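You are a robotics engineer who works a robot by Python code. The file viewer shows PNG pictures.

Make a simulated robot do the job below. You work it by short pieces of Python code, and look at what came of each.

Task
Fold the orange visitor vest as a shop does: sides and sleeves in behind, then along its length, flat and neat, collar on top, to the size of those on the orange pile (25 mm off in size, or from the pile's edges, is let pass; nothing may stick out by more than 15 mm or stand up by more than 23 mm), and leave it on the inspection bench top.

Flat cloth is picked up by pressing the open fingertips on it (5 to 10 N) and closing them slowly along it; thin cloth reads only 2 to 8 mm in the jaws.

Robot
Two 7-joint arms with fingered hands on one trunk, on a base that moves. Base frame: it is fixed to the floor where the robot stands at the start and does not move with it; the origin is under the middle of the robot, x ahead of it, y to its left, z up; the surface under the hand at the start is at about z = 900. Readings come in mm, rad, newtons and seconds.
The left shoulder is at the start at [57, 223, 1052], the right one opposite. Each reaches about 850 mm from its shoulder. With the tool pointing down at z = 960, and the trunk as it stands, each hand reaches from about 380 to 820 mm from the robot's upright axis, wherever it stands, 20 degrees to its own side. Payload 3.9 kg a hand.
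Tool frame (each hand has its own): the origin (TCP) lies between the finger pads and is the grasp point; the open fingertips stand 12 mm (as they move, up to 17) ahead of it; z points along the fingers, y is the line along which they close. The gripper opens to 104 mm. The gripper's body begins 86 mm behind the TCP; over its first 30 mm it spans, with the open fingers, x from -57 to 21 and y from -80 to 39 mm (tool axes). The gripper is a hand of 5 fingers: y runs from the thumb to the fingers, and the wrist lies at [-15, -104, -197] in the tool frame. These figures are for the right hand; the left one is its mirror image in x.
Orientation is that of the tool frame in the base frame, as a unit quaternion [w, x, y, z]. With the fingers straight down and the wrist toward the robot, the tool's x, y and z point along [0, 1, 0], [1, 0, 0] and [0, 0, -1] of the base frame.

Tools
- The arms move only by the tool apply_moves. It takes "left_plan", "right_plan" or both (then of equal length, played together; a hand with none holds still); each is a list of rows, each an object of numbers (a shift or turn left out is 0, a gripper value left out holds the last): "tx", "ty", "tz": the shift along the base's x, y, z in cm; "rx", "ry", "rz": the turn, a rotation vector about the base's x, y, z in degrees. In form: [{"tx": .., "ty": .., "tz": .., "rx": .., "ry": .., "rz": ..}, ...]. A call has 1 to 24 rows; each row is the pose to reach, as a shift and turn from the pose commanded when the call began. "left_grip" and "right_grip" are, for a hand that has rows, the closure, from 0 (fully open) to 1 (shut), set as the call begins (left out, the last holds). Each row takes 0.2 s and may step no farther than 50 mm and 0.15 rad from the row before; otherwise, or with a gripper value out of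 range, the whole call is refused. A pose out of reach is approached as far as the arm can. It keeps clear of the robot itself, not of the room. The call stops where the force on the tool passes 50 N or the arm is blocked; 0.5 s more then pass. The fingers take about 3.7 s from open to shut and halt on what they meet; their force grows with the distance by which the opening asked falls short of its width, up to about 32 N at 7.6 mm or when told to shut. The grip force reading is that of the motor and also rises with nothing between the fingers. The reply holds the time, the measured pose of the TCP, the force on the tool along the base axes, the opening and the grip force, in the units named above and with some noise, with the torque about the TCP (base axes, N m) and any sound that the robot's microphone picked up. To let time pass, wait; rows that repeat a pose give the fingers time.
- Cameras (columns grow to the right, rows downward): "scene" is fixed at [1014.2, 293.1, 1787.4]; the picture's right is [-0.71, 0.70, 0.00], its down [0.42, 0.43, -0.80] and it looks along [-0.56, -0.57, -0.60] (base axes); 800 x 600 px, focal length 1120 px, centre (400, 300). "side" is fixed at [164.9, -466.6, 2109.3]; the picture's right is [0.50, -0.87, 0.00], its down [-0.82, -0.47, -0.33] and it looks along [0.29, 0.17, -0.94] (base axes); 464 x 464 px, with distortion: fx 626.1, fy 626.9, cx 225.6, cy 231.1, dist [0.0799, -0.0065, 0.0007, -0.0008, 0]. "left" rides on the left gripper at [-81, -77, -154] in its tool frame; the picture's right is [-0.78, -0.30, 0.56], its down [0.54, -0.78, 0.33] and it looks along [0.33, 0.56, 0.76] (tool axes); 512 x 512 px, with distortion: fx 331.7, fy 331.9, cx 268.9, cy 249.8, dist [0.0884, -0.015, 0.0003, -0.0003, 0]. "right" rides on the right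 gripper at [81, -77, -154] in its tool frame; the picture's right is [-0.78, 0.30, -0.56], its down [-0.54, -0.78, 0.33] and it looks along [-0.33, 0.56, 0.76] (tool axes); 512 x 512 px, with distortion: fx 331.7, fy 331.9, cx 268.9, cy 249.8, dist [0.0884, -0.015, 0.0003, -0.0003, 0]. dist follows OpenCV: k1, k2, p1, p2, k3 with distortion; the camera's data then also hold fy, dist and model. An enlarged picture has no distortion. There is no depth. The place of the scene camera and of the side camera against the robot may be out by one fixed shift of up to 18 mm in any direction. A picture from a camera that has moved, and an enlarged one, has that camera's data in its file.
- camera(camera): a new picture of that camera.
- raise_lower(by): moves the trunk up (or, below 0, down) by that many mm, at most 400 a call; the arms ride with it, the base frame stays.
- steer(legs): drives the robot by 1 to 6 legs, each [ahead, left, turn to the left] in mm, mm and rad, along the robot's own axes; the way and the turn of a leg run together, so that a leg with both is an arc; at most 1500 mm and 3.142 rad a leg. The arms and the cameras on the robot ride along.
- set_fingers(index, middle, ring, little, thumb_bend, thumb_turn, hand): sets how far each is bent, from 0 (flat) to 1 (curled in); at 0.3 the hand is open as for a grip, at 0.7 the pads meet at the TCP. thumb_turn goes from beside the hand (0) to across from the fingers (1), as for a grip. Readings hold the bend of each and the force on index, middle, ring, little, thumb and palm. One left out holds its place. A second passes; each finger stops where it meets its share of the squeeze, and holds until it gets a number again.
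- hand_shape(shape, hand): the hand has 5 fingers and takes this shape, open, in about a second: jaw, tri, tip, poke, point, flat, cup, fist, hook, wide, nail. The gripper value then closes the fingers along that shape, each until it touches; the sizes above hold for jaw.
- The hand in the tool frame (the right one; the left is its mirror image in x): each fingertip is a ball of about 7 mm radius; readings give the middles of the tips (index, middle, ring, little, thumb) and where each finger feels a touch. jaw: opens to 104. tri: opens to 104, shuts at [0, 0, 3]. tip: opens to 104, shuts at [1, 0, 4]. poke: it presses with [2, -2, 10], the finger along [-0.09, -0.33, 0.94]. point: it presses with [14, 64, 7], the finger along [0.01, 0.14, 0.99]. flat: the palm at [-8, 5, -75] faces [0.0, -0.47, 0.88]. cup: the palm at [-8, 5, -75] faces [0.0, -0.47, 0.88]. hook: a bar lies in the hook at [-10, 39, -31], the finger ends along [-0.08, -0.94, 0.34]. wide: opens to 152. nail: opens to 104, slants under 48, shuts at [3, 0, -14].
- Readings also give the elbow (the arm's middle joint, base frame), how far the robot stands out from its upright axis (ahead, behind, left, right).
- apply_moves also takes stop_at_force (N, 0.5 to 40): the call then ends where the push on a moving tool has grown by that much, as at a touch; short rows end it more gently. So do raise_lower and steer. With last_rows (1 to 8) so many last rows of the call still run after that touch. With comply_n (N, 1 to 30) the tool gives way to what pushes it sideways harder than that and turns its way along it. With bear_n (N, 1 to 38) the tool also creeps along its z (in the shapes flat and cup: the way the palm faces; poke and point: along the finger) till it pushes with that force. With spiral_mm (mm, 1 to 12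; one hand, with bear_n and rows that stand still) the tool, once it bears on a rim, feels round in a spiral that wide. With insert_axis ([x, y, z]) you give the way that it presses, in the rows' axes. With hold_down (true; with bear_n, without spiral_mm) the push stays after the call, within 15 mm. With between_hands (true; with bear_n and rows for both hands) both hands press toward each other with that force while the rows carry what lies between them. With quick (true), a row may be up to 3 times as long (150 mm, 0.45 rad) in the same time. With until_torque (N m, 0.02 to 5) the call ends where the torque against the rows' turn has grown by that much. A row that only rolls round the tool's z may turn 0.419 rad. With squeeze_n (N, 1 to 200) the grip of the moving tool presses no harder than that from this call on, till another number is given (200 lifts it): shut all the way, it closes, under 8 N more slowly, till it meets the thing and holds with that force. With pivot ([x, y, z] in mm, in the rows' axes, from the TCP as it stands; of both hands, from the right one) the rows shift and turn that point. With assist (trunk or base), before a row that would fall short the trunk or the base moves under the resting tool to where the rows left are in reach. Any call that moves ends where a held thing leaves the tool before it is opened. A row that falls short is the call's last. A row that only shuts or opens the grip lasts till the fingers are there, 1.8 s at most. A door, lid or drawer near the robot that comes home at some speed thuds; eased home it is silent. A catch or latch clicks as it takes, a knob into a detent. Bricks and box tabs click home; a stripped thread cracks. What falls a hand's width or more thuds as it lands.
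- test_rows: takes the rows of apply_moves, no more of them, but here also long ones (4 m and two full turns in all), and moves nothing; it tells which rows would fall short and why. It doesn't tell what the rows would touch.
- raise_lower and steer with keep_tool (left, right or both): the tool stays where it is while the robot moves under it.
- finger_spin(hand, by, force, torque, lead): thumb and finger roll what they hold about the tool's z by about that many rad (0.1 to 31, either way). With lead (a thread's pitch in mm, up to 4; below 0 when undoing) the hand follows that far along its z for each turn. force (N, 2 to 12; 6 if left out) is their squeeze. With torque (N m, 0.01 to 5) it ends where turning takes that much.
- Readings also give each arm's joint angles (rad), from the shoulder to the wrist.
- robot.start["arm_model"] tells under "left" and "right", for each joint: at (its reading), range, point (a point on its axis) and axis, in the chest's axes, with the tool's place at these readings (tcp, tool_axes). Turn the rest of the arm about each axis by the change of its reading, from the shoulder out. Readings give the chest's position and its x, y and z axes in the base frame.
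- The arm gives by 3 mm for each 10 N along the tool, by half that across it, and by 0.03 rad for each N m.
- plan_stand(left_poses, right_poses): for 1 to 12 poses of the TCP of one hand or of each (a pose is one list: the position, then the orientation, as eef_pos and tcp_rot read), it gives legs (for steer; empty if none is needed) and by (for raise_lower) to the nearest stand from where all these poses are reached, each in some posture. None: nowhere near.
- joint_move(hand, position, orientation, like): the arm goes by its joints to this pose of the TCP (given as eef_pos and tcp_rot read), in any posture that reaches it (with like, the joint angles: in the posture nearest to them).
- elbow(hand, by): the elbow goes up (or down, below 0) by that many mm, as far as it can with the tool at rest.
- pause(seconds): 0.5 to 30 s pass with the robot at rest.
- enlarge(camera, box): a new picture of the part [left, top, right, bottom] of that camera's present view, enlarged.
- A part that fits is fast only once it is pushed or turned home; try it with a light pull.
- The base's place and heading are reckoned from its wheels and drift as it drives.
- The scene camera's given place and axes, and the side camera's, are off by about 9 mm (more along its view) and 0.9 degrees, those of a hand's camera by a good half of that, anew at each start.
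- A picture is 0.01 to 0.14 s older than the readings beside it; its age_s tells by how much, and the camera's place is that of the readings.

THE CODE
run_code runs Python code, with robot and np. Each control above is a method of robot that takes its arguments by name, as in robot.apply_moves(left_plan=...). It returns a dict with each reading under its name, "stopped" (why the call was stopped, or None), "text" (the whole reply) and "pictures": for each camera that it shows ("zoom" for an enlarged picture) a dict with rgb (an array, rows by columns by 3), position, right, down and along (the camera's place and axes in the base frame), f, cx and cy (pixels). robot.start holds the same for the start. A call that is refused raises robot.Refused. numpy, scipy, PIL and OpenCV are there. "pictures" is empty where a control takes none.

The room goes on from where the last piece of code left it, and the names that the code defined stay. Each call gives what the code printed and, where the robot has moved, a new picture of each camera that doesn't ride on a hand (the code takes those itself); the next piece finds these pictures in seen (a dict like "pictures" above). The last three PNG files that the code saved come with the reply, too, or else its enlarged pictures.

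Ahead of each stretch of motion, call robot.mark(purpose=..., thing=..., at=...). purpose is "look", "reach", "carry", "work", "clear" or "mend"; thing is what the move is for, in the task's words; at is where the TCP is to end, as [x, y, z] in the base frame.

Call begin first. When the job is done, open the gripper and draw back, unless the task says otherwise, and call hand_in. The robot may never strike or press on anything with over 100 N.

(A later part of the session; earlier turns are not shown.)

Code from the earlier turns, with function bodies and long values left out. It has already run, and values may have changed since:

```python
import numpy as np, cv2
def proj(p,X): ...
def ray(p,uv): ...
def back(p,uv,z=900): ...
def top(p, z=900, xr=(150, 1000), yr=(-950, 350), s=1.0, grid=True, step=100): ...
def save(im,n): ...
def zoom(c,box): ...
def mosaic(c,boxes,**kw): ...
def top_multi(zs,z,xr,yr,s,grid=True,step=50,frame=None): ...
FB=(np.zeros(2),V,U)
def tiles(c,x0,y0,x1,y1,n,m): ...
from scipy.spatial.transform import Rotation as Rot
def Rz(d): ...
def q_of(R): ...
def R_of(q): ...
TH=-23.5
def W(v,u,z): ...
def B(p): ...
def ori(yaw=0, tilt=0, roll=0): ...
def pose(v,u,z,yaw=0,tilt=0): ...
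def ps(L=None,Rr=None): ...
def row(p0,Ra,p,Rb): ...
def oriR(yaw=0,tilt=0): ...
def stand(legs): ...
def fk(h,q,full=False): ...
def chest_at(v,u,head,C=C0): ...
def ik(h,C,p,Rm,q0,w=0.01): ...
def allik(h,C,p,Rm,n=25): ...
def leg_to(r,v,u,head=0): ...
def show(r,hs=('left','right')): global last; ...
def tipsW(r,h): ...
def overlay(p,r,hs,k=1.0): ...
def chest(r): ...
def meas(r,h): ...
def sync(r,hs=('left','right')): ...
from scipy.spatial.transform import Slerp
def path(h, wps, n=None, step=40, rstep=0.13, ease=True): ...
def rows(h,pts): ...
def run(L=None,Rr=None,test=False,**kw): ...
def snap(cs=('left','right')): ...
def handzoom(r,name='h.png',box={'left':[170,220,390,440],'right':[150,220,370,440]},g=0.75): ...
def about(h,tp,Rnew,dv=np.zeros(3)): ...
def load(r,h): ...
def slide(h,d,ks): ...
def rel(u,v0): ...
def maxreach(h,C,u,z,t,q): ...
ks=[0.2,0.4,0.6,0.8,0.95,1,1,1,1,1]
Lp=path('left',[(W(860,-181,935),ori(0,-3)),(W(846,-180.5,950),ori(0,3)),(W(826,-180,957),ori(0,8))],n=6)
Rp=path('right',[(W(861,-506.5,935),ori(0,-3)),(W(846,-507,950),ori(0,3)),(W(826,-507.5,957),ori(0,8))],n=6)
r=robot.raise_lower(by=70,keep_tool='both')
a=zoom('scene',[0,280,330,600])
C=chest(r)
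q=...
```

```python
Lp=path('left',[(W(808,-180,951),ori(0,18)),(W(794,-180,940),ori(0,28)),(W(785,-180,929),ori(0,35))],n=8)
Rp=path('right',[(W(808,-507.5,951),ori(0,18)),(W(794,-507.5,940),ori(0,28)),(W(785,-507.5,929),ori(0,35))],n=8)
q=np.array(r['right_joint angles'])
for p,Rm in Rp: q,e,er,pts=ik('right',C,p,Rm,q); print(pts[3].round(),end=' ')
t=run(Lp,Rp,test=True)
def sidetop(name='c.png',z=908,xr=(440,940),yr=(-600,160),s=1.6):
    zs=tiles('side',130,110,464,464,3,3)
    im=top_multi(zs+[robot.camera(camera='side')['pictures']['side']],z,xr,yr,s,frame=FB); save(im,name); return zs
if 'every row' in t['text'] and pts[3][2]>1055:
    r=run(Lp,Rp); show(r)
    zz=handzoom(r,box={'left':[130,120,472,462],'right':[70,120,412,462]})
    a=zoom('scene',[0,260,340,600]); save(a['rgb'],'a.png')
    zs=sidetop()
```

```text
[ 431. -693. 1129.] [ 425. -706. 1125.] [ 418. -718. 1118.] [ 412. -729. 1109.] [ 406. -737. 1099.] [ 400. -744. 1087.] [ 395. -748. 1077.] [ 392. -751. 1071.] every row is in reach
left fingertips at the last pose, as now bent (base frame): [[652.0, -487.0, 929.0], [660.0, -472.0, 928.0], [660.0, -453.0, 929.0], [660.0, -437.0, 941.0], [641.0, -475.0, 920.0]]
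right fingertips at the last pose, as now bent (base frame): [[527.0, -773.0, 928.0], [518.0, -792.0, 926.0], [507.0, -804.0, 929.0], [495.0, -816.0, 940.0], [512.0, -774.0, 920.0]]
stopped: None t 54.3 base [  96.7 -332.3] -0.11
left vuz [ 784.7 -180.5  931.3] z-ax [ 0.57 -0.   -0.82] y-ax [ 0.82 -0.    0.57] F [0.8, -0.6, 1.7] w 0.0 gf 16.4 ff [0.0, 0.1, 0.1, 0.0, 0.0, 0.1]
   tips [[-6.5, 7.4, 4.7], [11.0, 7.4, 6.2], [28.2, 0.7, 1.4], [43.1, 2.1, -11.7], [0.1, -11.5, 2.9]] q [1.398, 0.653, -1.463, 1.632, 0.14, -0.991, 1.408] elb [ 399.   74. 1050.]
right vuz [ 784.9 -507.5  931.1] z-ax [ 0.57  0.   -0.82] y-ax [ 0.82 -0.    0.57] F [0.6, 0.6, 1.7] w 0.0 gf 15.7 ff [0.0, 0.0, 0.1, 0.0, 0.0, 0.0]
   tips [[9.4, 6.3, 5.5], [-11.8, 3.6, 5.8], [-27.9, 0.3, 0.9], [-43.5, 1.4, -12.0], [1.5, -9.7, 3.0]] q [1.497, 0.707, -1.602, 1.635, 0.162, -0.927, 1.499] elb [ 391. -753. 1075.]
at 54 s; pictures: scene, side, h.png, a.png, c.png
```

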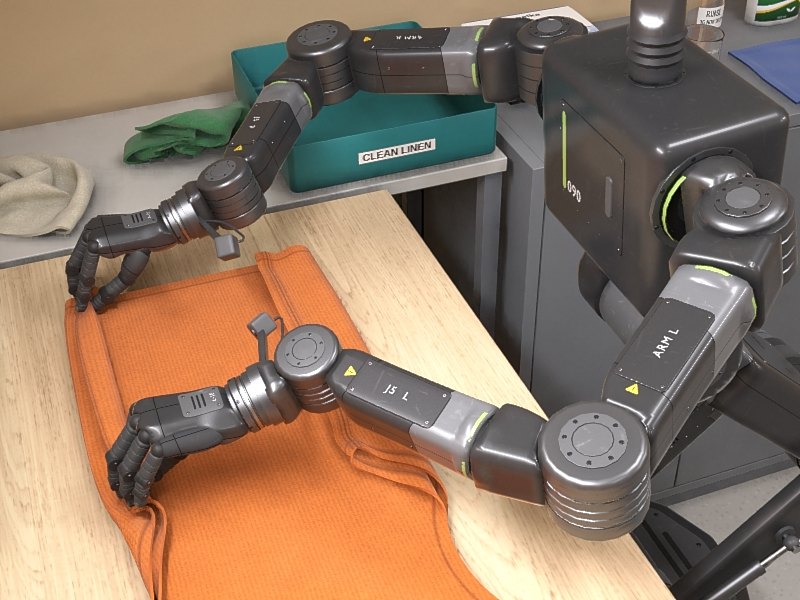

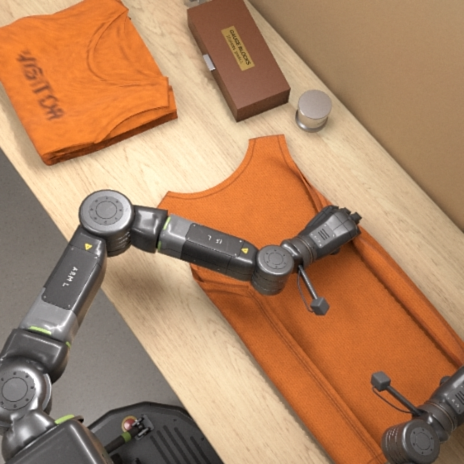

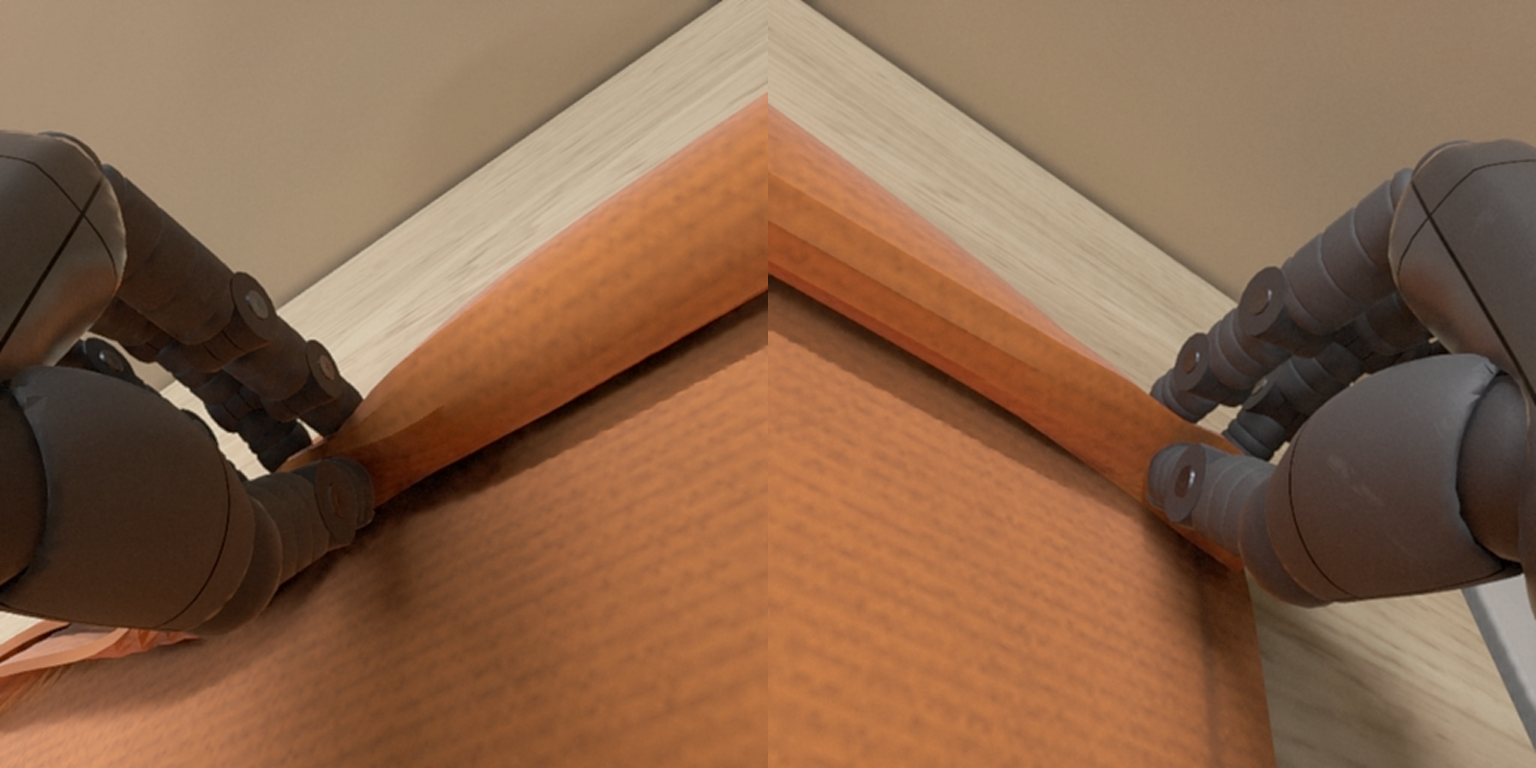

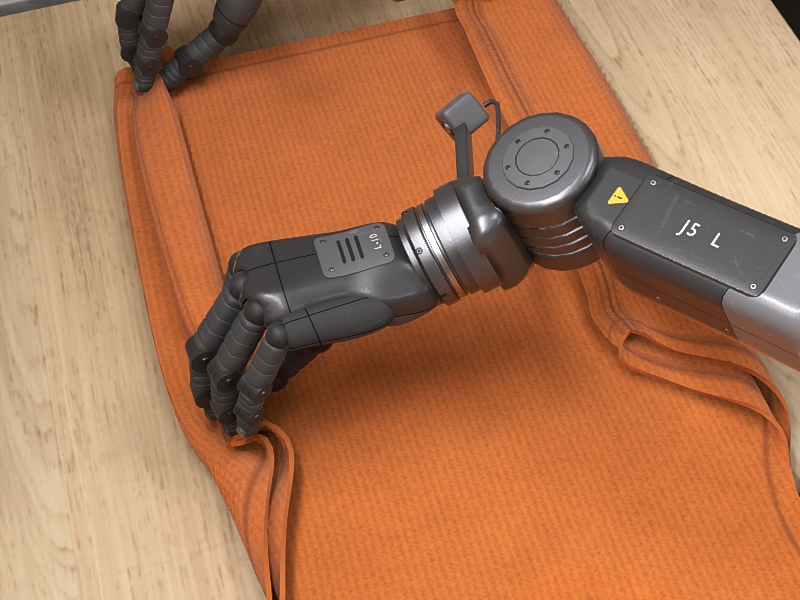

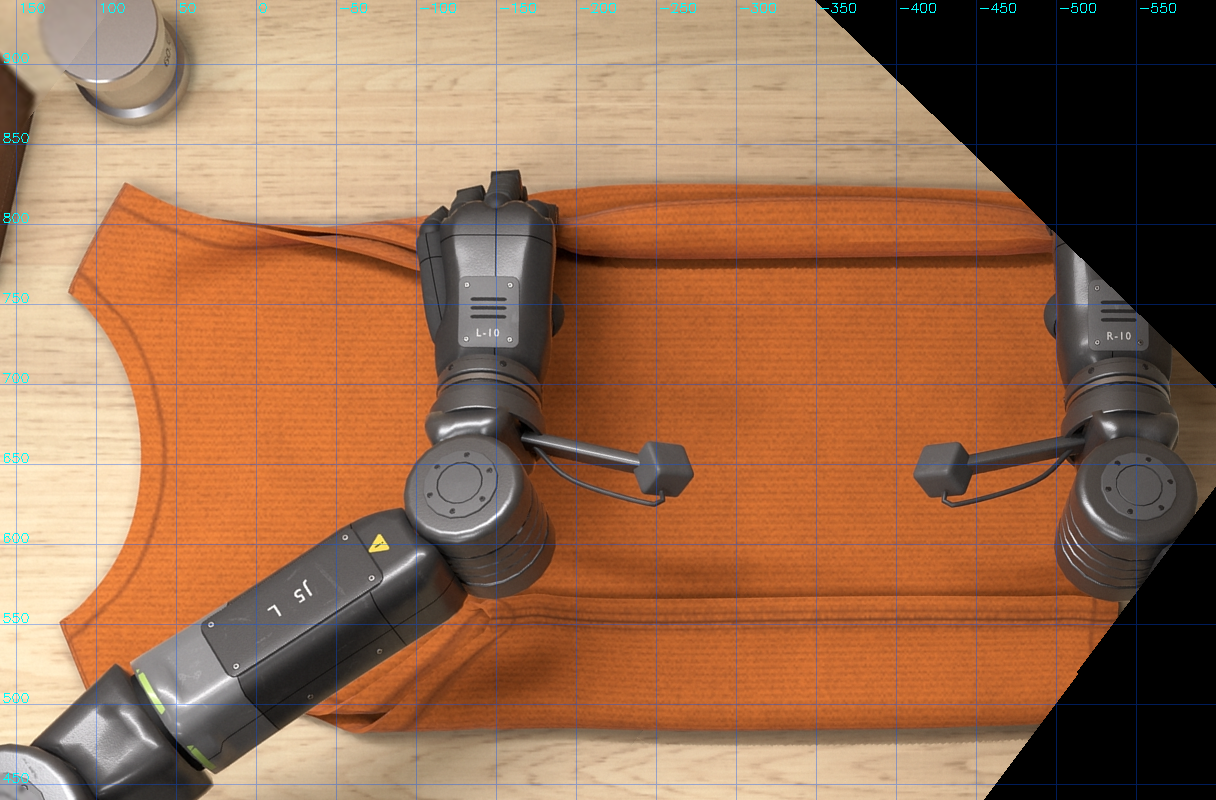

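```python
robot.mark(purpose='work',thing='orange visitor vest, brush far flap flat',at=[float(a) for a in W(690,-180,1000)])
Fv=[792,790,786,780,773,765,756,747,738,730,722,716,712,710]
Fz=[931,931,931,930.5,930,930,930,930,931,935,946,963,982,995]
Tt=[29,22,15,9,4,0,-2,-3,-3,-3,-2,-1,0,0]
def sweep(u):
    out=[]
    for k,(v,z,t) in enumerate(zip(Fv,Fz,Tt)):
        Rm=ori(0,t); yf=min(26,6+2.8*(k+1)); out.append((W(v,u,z)-Rm@np.array([0,yf,4.5]),Rm))
    return out
Lp,Rp=sweep(-180.5),sweep(-507.5)
r=run(Lp,Rp,left_grip=0.64,right_grip=0.64); show(r)
zz=handzoom(r,box={'left':[100,60,512,472],'right':[0,60,412,472]})
a=zoom('scene',[0,260,340,600]); save(a['rgb'],'a.png')
zs=sidetop()
```

```text
stopped: None t 57.8 base [  96.7 -332.3] -0.11
left vuz [ 683.9 -180.2 1001. ] z-ax [ 0. -0. -1.] y-ax [ 1. -0.  0.] F [0.0, -0.4, 0.0] w 38.5 gf 0.1 ff [0.0, 0.0, 0.1, 0.1, 0.0, 0.0]
   tips [[-6.9, 25.1, 3.8], [11.2, 26.1, 3.9], [28.0, 26.0, -0.3], [43.6, 28.6, -12.4], [-0.2, -26.4, 3.8]] q [1.721, 0.661, -1.403, 1.667, 1.093, -1.415, 1.009] elb [ 405.   78. 1138.]
right vuz [ 683.8 -508.2 1000.7] z-ax [ 0. -0. -1.] y-ax [1. 0. 0.] F [-0.2, 0.3, -0.1] w 37.4 gf 0.1 ff [0.0, 0.0, 0.0, 0.0, 0.1, 0.1]
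   tips [[5.8, 25.0, 3.4], [-11.0, 25.9, 4.6], [-28.4, 27.3, -0.4], [-42.9, 27.8, -11.6], [0.7, -26.7, 2.7]] q [1.848, 0.723, -1.583, 1.672, 1.185, -1.297, 0.997] elb [ 386. -757. 1167.]
at 58 s; pictures: scene, side, h.png, a.png, c.png
```

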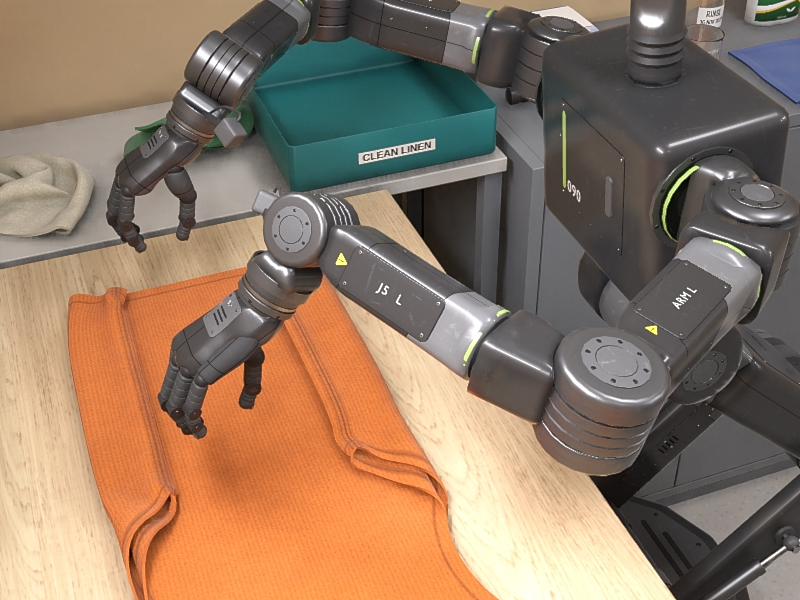

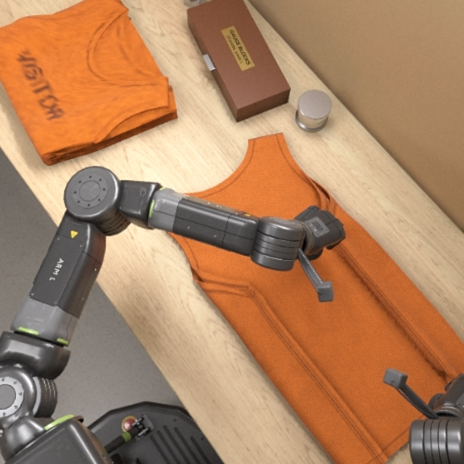

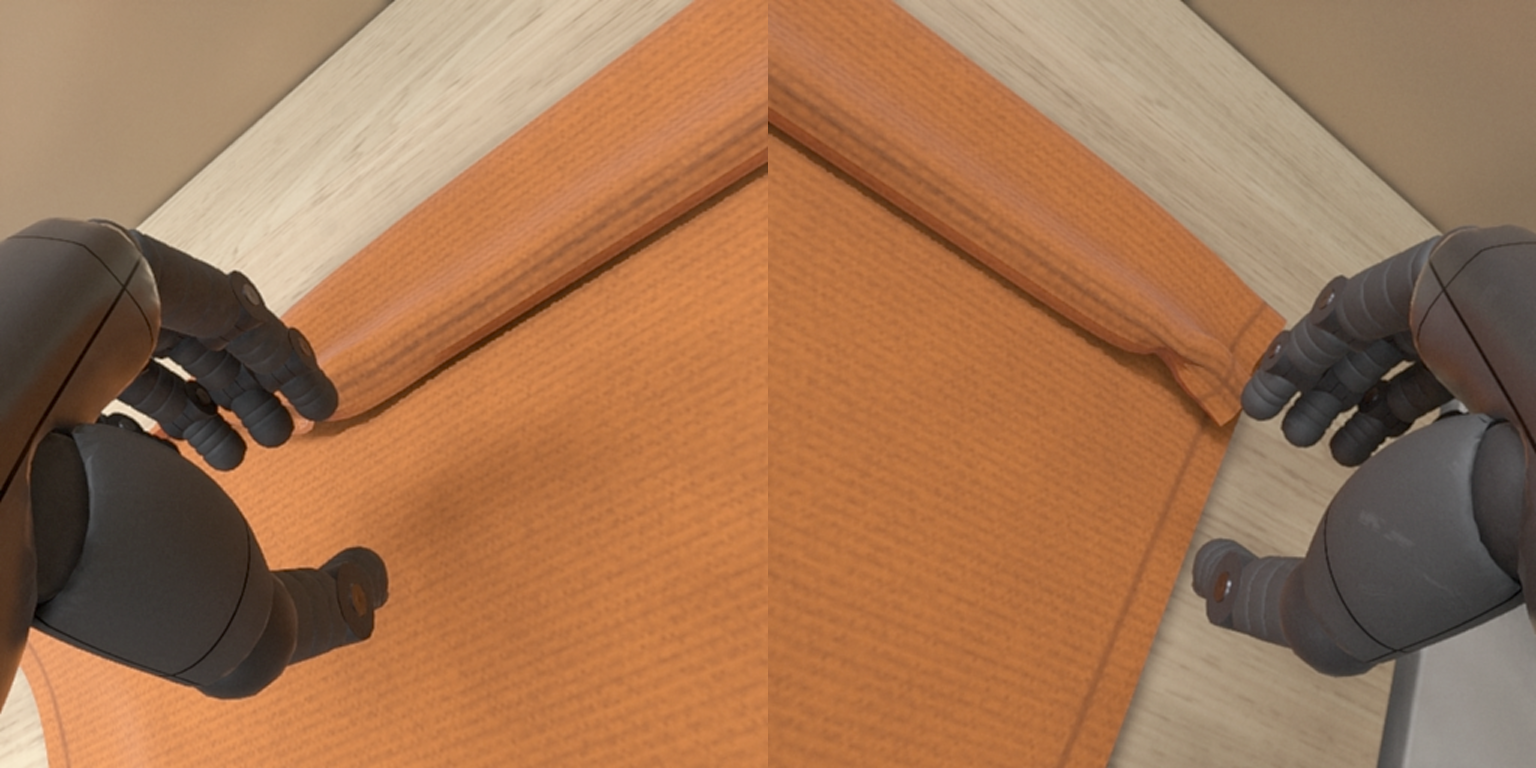

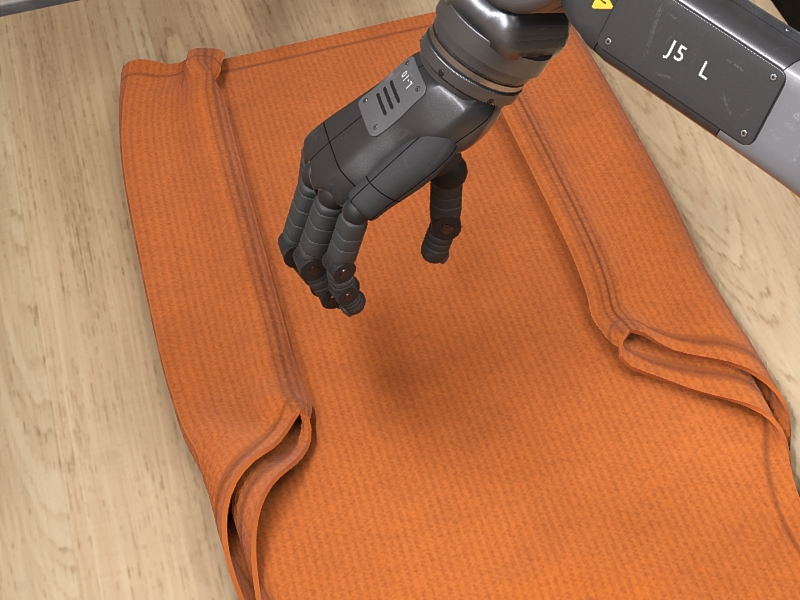

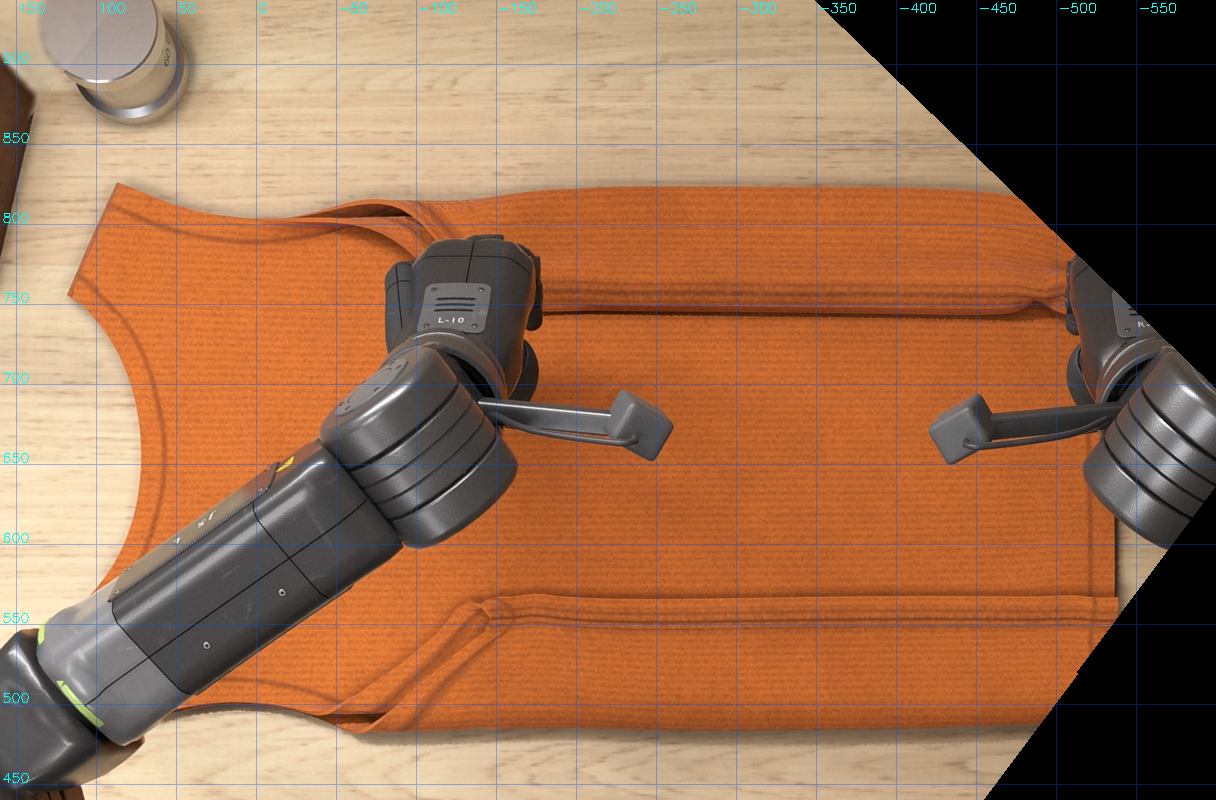

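```python
zsC=tiles('scene',0,200,500,600,2,2)
save(top_multi(zsC,906,(420,880),(-660,0),2.0,frame=FB),'b.png')
P7=snap()
zr=tiles('right',0,0,512,512,2,2); zl=tiles('left',0,0,512,512,2,2)
save(np.hstack([top_multi(zl,906,(560,900),(-350,150),1.6,frame=FB),top_multi(zr,906,(560,900),(-620,-250),1.6,frame=FB)]),'c.png')
a=zoom('scene',[50,270,170,360]);b=zoom('scene',[330,420,490,540]);c=zoom('scene',[90,470,250,590]);d=zoom('side',[0,60,200,200])
save(np.vstack([np.hstack([a['rgb'],b['rgb']]),np.hstack([c['rgb'],cv2.resize(d['rgb'],(800,600))])]),'a.png')
```

```text
at 58 s; pictures: b.png, c.png, a.png
```

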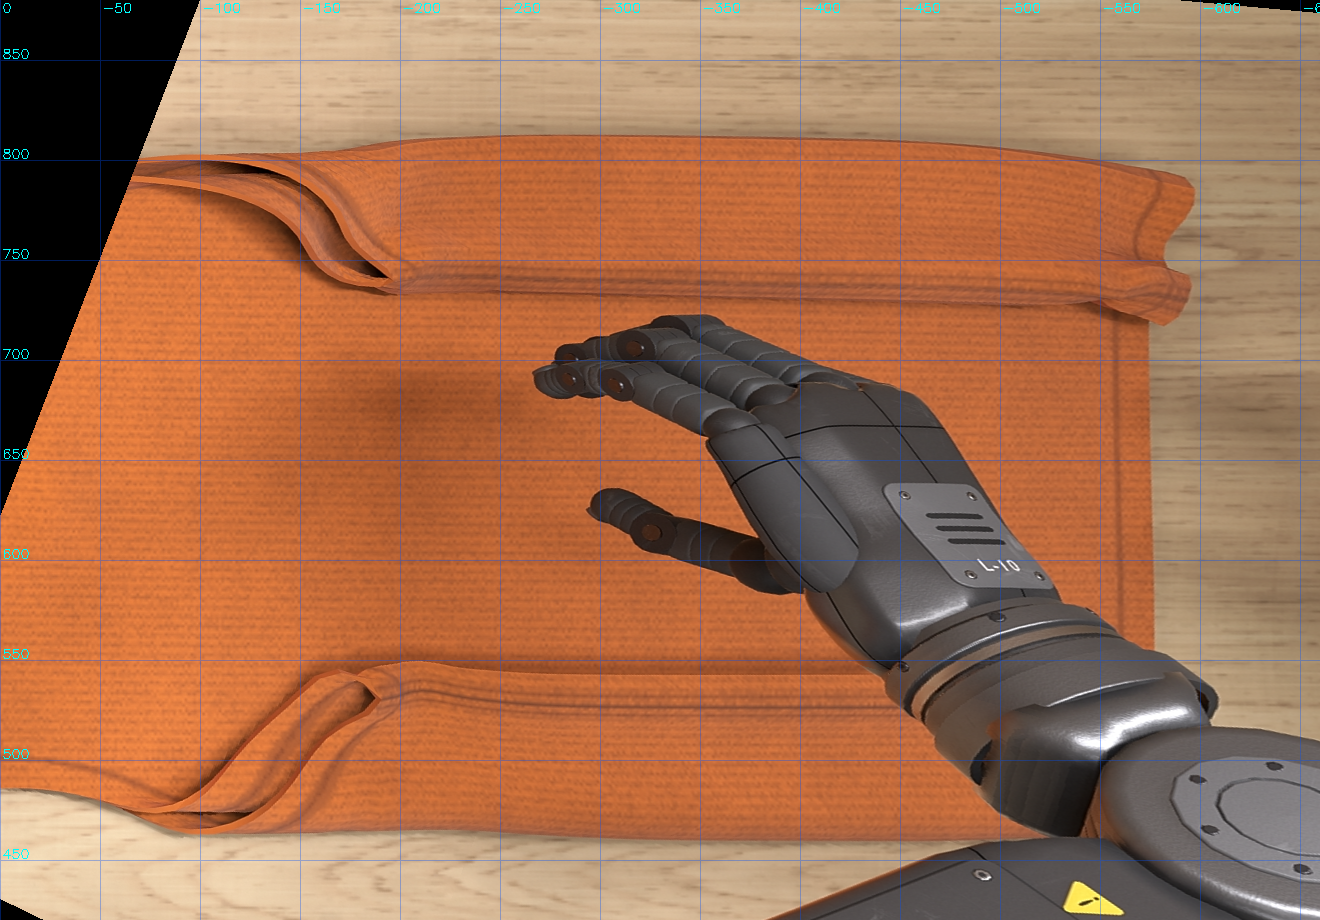

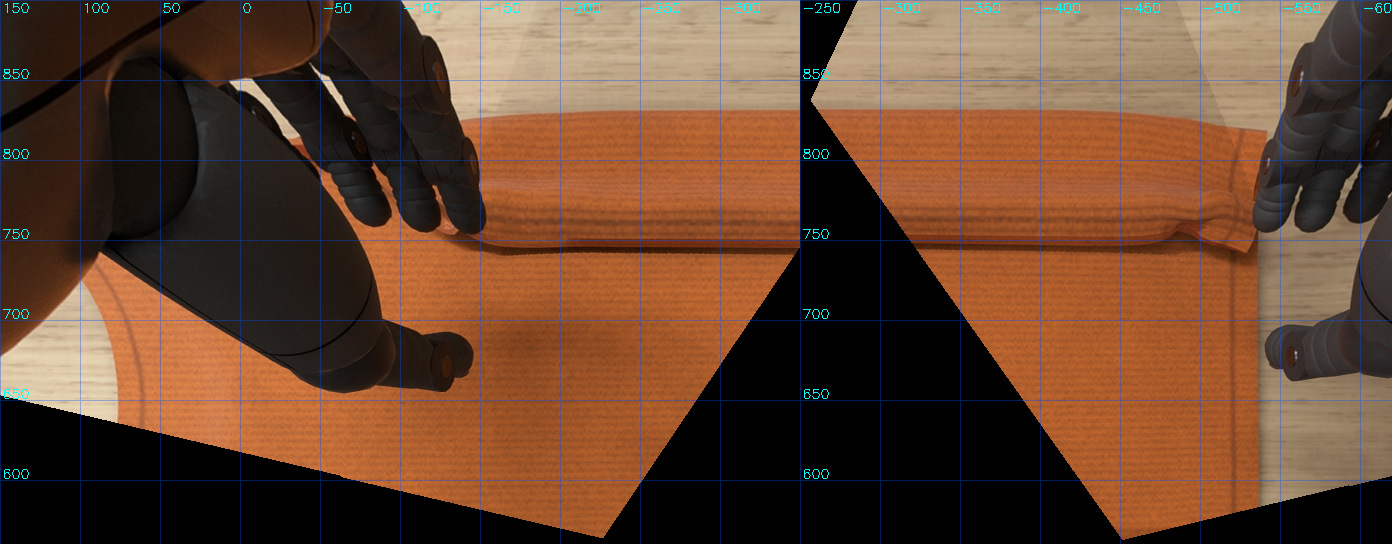

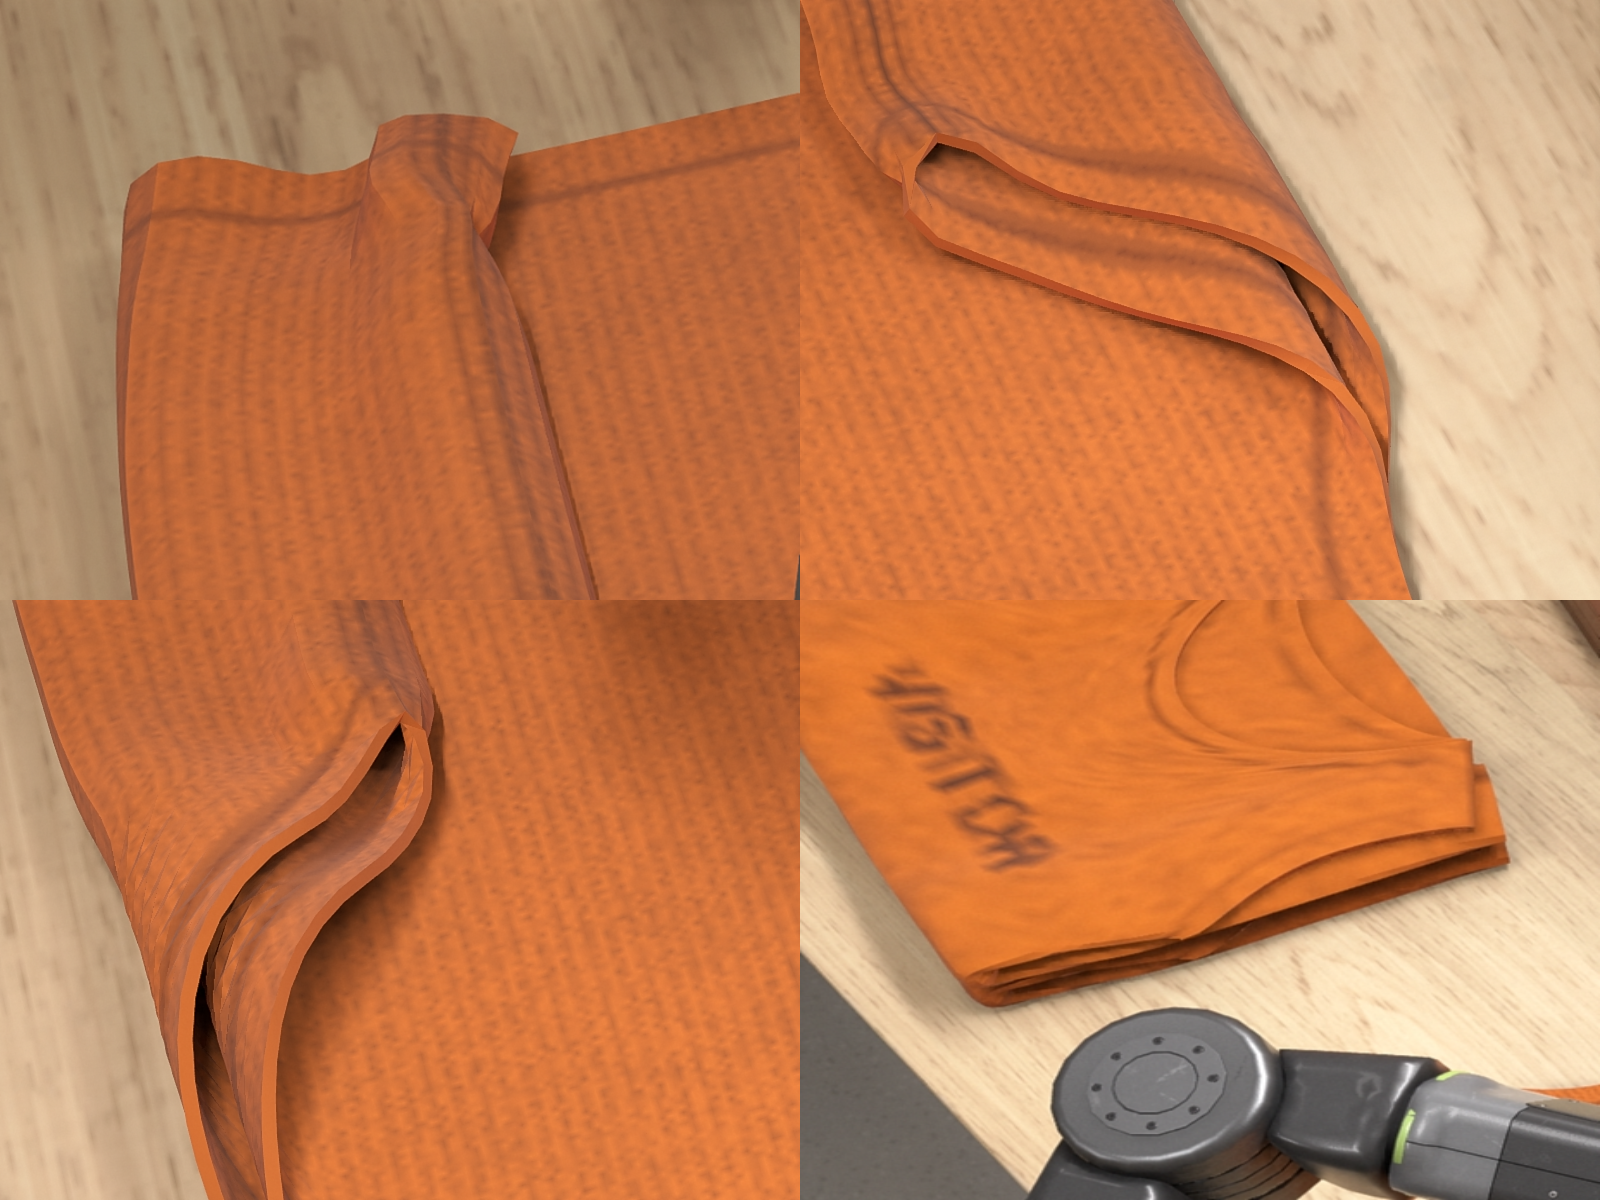

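```python
r=last
Cnow=chest(r); bx,by_,bh=r['robot x, y, heading']
Crel=(Rz(-np.degrees(bh))@(Cnow[0]-np.array([bx,by_,0])),Rz(-np.degrees(bh))@Cnow[1])
def chest_s(v,u,head):
    Rb=Rz(TH+head); return (W(v,u,0)+Rb@Crel[0],Rb@Crel[1])
def seq(h,q,items,verbose=True):
    out=[]; prev=None
    for (C,p,yaw,t) in items:
        tgt=(C[1].T@(p-C[0]),C[1].T@ori(yaw,t))
        if prev is None: prev=fk(h,q)
        sl=Slerp([0,1],Rot.from_matrix([prev[1],tgt[1]]))
        for s in np.linspace(0,1,6)[1:]:
            q,e,er,pts=ik(h,C,C[0]+C[1]@(prev[0]*(1-s)+tgt[0]*s),C[1]@sl(s).as_matrix(),q)
        prev=tgt
        print('  ',h,B(p).round(),yaw,t,'err',round(e,1),round(er,3),q,'elb',pts[3].round())
for head,u0,u1 in ((15,40,-320),(22,0,-310)):
    print(head,u0,u1); Ca=chest_s(88,u0,head); Cb=chest_s(88,u1,head); du=u1-u0
    seq('right',np.array(r['right_joint angles']),[(Ca,W(782,88,950),66,-3),(Ca,W(782,88,915),66,-6),(Ca,W(785,-20,1040),76,0),(Cb,W(785,-20+du,1040),76,0),(Cb,W(785,-490,930),90,25),(Cb,W(785,-490,930),100,25),(Cb,W(785,-570,930),90,-3)])
    seq('left',np.array(r['left_joint angles']),[(Ca,W(526,88,950),-68,3),(Ca,W(526,88,915),-68,5),(Ca,W(522,-20,1040),-80,0),(Cb,W(522,-20+du,1040),-80,0),(Cb,W(522,-520,930),-100,-20),(Cb,W(522,-520,930),-110,-25),(Cb,W(522,-570,990),-95,-10)])
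```

```text
15 40 -320
   right [782.  88. 950.] 66 -3 err 0.0 0.0 [ 1.64  0.36 -1.37  0.77  1.7  -1.17 -0.53] elb [ 509. -174. 1117.]
   right [782.  88. 915.] 66 -6 err 0.0 0.0 [ 1.6   0.31 -1.38  0.71  1.68 -1.17 -0.55] elb [ 509. -160. 1105.]
   right [ 785.  -20. 1040.] 76 0 err 0.0 0.0 [ 1.74  0.51 -1.19  0.69  1.78 -1.47 -0.86] elb [ 502. -224. 1149.]
   right [ 785. -380. 1040.] 76 0 err 0.0 0.0 [ 1.74  0.51 -1.19  0.69  1.78 -1.47 -0.86] elb [ 502. -584. 1149.]
   right [ 785. -490.  930.] 90 25 err 3.1 0.017 [ 1.52  0.54 -0.96  0.13  2.09 -1.68 -1.7 ] elb [ 499. -598. 1091.]
   right [ 785. -490.  930.] 100 25 err 16.4 0.089 [ 1.54  0.53 -1.02  0.13  2.11 -1.76 -1.79] elb [ 500. -593. 1094.]
   right [ 785. -570.  930.] 90 -3 err 1.7 0.01 [ 1.66  0.54 -1.18  0.13  1.78 -1.69 -1.68] elb [ 501. -596. 1126.]
   left [526.  88. 950.] -68 3 err 0.0 0.0 [ 1.52  0.39 -1.33  1.74  1.56 -1.09 -0.13] elb [ 338.  450. 1080.]
   left [526.  88. 915.] -68 5 err 0.0 0.0 [ 1.44  0.41 -1.35  1.76  1.5  -1.01 -0.16] elb [ 329.  455. 1055.]
   left [ 522.  -20. 1040.] -80 0 err 0.0 0.0 [ 1.75  0.03 -1.3   1.43  1.77 -1.23 -0.24] elb [ 384.  343. 1151.]
   left [ 522. -380. 1040.] -80 0 err 0.0 0.0 [ 1.75  0.03 -1.3   1.43  1.77 -1.23 -0.24] elb [ 384.  -17. 1151.]
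   left [ 522. -520.  930.] -100 -20 err 33.9 0.184 [ 1.73 -0.37 -1.57  1.11  1.78 -1.14 -0.54] elb [ 389. -148. 1140.]
   left [ 522. -520.  930.] -110 -25 err 42.4 0.232 [ 1.74 -0.37 -1.57  1.14  1.77 -1.18 -0.69] elb [ 389. -148. 1143.]
   left [ 522. -570.  990.] -95 -10 err 41.1 0.21 [ 1.85 -0.37 -1.57  1.11  1.96 -0.96 -0.47] elb [ 384. -149. 1176.]
22 0 -310
   right [782.  88. 950.] 66 -3 err 0.0 0.0 [ 1.64  0.49 -1.4   0.91  1.68 -1.14 -0.39] elb [ 533. -204. 1118.]
   right [782.  88. 915.] 66 -6 err 0.0 0.0 [ 1.6   0.45 -1.42  0.85  1.66 -1.13 -0.41] elb [ 533. -192. 1105.]
   right [ 785.  -20. 1040.] 76 0 err 0.0 0.0 [ 1.73  0.68 -1.25  0.9   1.81 -1.4  -0.71] elb [ 523. -267. 1145.]
   right [ 785. -330. 1040.] 76 0 err 0.0 0.0 [ 1.73  0.68 -1.25  0.9   1.81 -1.4  -0.71] elb [ 523. -577. 1145.]
   right [ 785. -490.  930.] 90 25 err 0.0 0.0 [ 1.39  0.86 -1.01  0.49  2.26 -1.61 -1.58] elb [ 498. -638. 1069.]
   right [ 785. -490.  930.] 100 25 err 8.3 0.044 [ 1.52  0.69 -1.07  0.13  2.19 -1.83 -1.81] elb [ 521. -583. 1092.]
   right [ 785. -570.  930.] 90 -3 err 0.0 0.0 [ 1.58  0.9  -1.25  0.55  1.92 -1.65 -1.51] elb [ 498. -646. 1109.]
   left [526.  88. 950.] -68 3 err 0.0 0.0 [ 1.51  0.32 -1.3   1.64  1.64 -1.13 -0.3 ] elb [ 299.  420. 1075.]
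   left [526.  88. 915.] -68 5 err 0.0 0.0 [ 1.43  0.34 -1.32  1.65  1.59 -1.06 -0.34] elb [ 291.  424. 1050.]
   left [ 522.  -20. 1040.] -80 0 err 0.0 0.0 [ 1.74 -0.02 -1.28  1.37  1.82 -1.26 -0.38] elb [ 351.  322. 1148.]
   left [ 522. -330. 1040.] -80 0 err 0.0 0.0 [ 1.74 -0.02 -1.28  1.37  1.82 -1.26 -0.38] elb [ 351.   12. 1148.]
   left [ 522. -520.  930.] -100 -20 err 58.8 0.306 [ 1.71 -0.37 -1.57  1.23  1.76 -1.01 -0.55] elb [ 366. -102. 1134.]
   left [ 522. -520.  930.] -110 -25 err 67.1 0.353 [ 1.73 -0.37 -1.57  1.25  1.76 -1.05 -0.71] elb [ 366. -102. 1139.]
   left [ 522. -570.  990.] -95 -10 err 68.6 0.326 [ 1.84 -0.37 -1.57  1.24  1.94 -0.82 -0.48] elb [ 362. -104. 1172.]
at 58 s; pictures: none, as the robot has not moved
```

```python
for head,u0,u1 in ((8,90,-338),(4,130,-338)):
    print(head,u0,u1); Ca=chest_s(92,u0,head); Cb=chest_s(92,u1,head); du=u1-u0
    seq('right',np.array(r['right_joint angles']),[(Ca,W(782,88,950),66,-3),(Ca,W(782,88,915),66,-6),(Ca,W(785,10,1030),70,3),(Cb,W(785,10+du,1030),70,3),(Cb,W(785,-490,930),78,25),(Cb,W(785,-490,930),86,25),(Cb,W(785,-560,930),78,-3),(Cb,W(760,-570,1000),70,0)])
    seq('left',np.array(r['left_joint angles']),[(Ca,W(526,88,950),-68,3),(Ca,W(526,88,915),-68,5),(Ca,W(522,10,1030),-78,0),(Cb,W(522,10+du,1030),-78,0),(Cb,W(522,-515,930),-90,-12),(Cb,W(522,-515,930),-100,-20),(Cb,W(522,-545,980),-90,0)])
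```

```text
8 90 -338
   right [782.  88. 950.] 66 -3 err 0.0 0.0 [ 1.64  0.24 -1.34  0.65  1.73 -1.22 -0.67] elb [ 488. -138. 1118.]
   right [782.  88. 915.] 66 -6 err 0.0 0.0 [ 1.61  0.2  -1.36  0.58  1.71 -1.21 -0.7 ] elb [ 488. -122. 1106.]
   right [ 785.   10. 1030.] 70 3 err 0.0 0.0 [ 1.71  0.4  -1.18  0.66  1.79 -1.38 -0.83] elb [ 480. -189. 1142.]
   right [ 785. -418. 1030.] 70 3 err 0.0 0.0 [ 1.71  0.4  -1.18  0.66  1.79 -1.38 -0.83] elb [ 480. -617. 1142.]
   right [ 785. -490.  930.] 78 25 err 0.0 0.0 [ 1.4   0.55 -0.96  0.56  2.11 -1.36 -1.39] elb [ 460. -668. 1057.]
   right [ 785. -490.  930.] 86 25 err 4.4 0.025 [ 1.53  0.37 -0.98  0.13  2.09 -1.58 -1.65] elb [ 481. -611. 1091.]
   right [ 785. -560.  930.] 78 -3 err 0.0 0.0 [ 1.63  0.43 -1.22  0.28  1.82 -1.53 -1.38] elb [ 479. -627. 1118.]
   right [ 760. -570. 1000.] 70 0 err 0.0 0.0 [ 1.65  0.7  -1.18  0.79  1.83 -1.48 -0.98] elb [ 447. -709. 1124.]
   left [526.  88. 950.] -68 3 err 0.0 0.0 [ 1.55  0.42 -1.36  1.83  1.46 -1.06  0.08] elb [ 385.  476. 1087.]
   left [526.  88. 915.] -68 5 err 0.0 0.0 [ 1.46  0.44 -1.38  1.85  1.38 -0.99  0.06] elb [ 378.  483. 1061.]
   left [ 522.   10. 1030.] -78 0 err 0.0 0.0 [ 1.69  0.13 -1.26  1.56  1.64 -1.24 -0.06] elb [ 419.  387. 1134.]
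   left [ 522. -418. 1030.] -78 0 err 0.0 0.0 [ 1.69  0.13 -1.26  1.56  1.64 -1.24 -0.06] elb [ 419.  -41. 1134.]
   left [ 522. -515.  930.] -90 -12 err 0.0 0.0 [ 1.63 -0.29 -1.43  1.09  1.62 -1.28 -0.35] elb [ 419. -177. 1111.]
   left [ 522. -515.  930.] -100 -20 err 4.2 0.024 [ 1.74 -0.37 -1.57  0.97  1.81 -1.31 -0.56] elb [ 412. -204. 1143.]
   left [ 522. -545.  980.] -90 0 err 0.0 0.0 [ 1.74 -0.24 -1.47  1.13  1.83 -1.07 -0.37] elb [ 421. -163. 1144.]
4 130 -338
   right [782.  88. 950.] 66 -3 err 0.0 0.0 [ 1.65  0.18 -1.31  0.52  1.76 -1.26 -0.8 ] elb [ 473. -103. 1121.]
   right [782.  88. 915.] 66 -6 err 0.0 0.0 [ 1.62  0.12 -1.34  0.43  1.74 -1.25 -0.84] elb [ 473.  -85. 1109.]
   right [ 785.   10. 1030.] 70 3 err 0.0 0.0 [ 1.75  0.29 -1.17  0.43  1.81 -1.44 -1.  ] elb [ 467. -139. 1154.]
   right [ 785. -458. 1030.] 70 3 err 0.0 0.0 [ 1.75  0.29 -1.17  0.43  1.81 -1.44 -1.  ] elb [ 467. -607. 1154.]
   right [ 785. -490.  930.] 78 25 err 0.0 0.0 [ 1.5   0.34 -0.96  0.23  2.08 -1.45 -1.53] elb [ 463. -627. 1082.]
   right [ 785. -490.  930.] 86 25 err 10.6 0.059 [ 1.54  0.3  -0.98  0.13  2.08 -1.54 -1.65] elb [ 467. -612. 1092.]
   right [ 785. -560.  930.] 78 -3 err 5.4 0.03 [ 1.66  0.28 -1.16  0.13  1.75 -1.52 -1.46] elb [ 469. -606. 1126.]
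   right [ 760. -570. 1000.] 70 0 err 0.0 0.0 [ 1.66  0.55 -1.12  0.64  1.77 -1.52 -1.05] elb [ 444. -689. 1127.]
   left [526.  88. 950.] -68 3 err 0.0 0.0 [ 1.56  0.4  -1.39  1.84  1.4  -1.05  0.2 ] elb [ 415.  487. 1092.]
   left [526.  88. 915.] -68 5 err 0.0 0.0 [ 1.48  0.42 -1.41  1.86  1.31 -0.98  0.19] elb [ 409.  494. 1065.]
   left [ 522.   10. 1030.] -78 0 err 0.0 0.0 [ 1.7   0.1  -1.27  1.54  1.59 -1.23  0.02] elb [ 440.  394. 1136.]
   left [ 522. -458. 1030.] -78 0 err 0.0 0.0 [ 1.7   0.1  -1.27  1.54  1.59 -1.23  0.02] elb [ 440.  -74. 1136.]
   left [ 522. -515.  930.] -90 -12 err 0.0 0.0 [ 1.64 -0.19 -1.45  1.18  1.63 -1.26 -0.28] elb [ 437. -169. 1114.]
   left [ 522. -515.  930.] -100 -20 err 0.0 0.0 [ 1.68 -0.31 -1.48  1.    1.68 -1.39 -0.5 ] elb [ 427. -208. 1126.]
   left [ 522. -545.  980.] -90 0 err 0.0 0.0 [ 1.64 -0.16 -1.35  1.22  1.65 -1.15 -0.29] elb [ 439. -160. 1117.]
at 58 s; pictures: none, as the robot has not moved
```

```python
robot.mark(purpose='reach',thing='orange visitor vest, shoulders',at=[float(a) for a in W(782,88,915)])
lg=leg_to(last,91,90,8); print(lg)
r=robot.steer(legs=[lg]); show(r); sync(r)
P8=snap()
save(np.hstack([cv2.resize(P8[c]['rgb'],(768,768),interpolation=cv2.INTER_CUBIC) for c in ('left','right')]),'h.png')
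zs=sidetop(z=906)
zr=tiles('right',0,0,512,512,2,2)
save(top_multi(zr,905,(600,1000),(-200,300),2.0,frame=FB),'b.png')
```

```text
[23.37815784215352, 422.0361191493543, 0.1414739659408789]
stopped: None t 60.9 base [91.7 81. ] 8.37
left vuz [ 646.2  320.  1000.9] z-ax [ 0. -0. -1.] y-ax [0.99 0.16 0.  ] F [0.1, -0.2, 0.0] w 38.5 gf 0.1 ff [0.0, 0.1, 0.0, 0.1, 0.0, 0.0]
   tips [[-6.9, 25.1, 3.8], [11.2, 26.1, 3.9], [28.0, 26.0, -0.3], [43.6, 28.6, -12.4], [-0.2, -26.4, 3.8]] q [1.721, 0.663, -1.403, 1.667, 1.093, -1.415, 1.009] elb [ 331.  531. 1138.]
right vuz [ 696.5   -3.8 1000.7] z-ax [ 0. -0. -1.] y-ax [0.99 0.16 0.  ] F [-0.1, 0.4, 0.0] w 37.4 gf 0.1 ff [0.0, 0.0, 0.0, 0.0, 0.0, 0.0]
   tips [[5.8, 25.0, 3.4], [-11.0, 25.9, 4.6], [-28.4, 27.3, -0.4], [-42.9, 27.8, -11.6], [0.7, -26.7, 2.7]] q [1.847, 0.723, -1.583, 1.672, 1.185, -1.295, 0.998] elb [ 441. -296. 1167.]
at 61 s; pictures: scene, side, h.png, c.png, b.png
```

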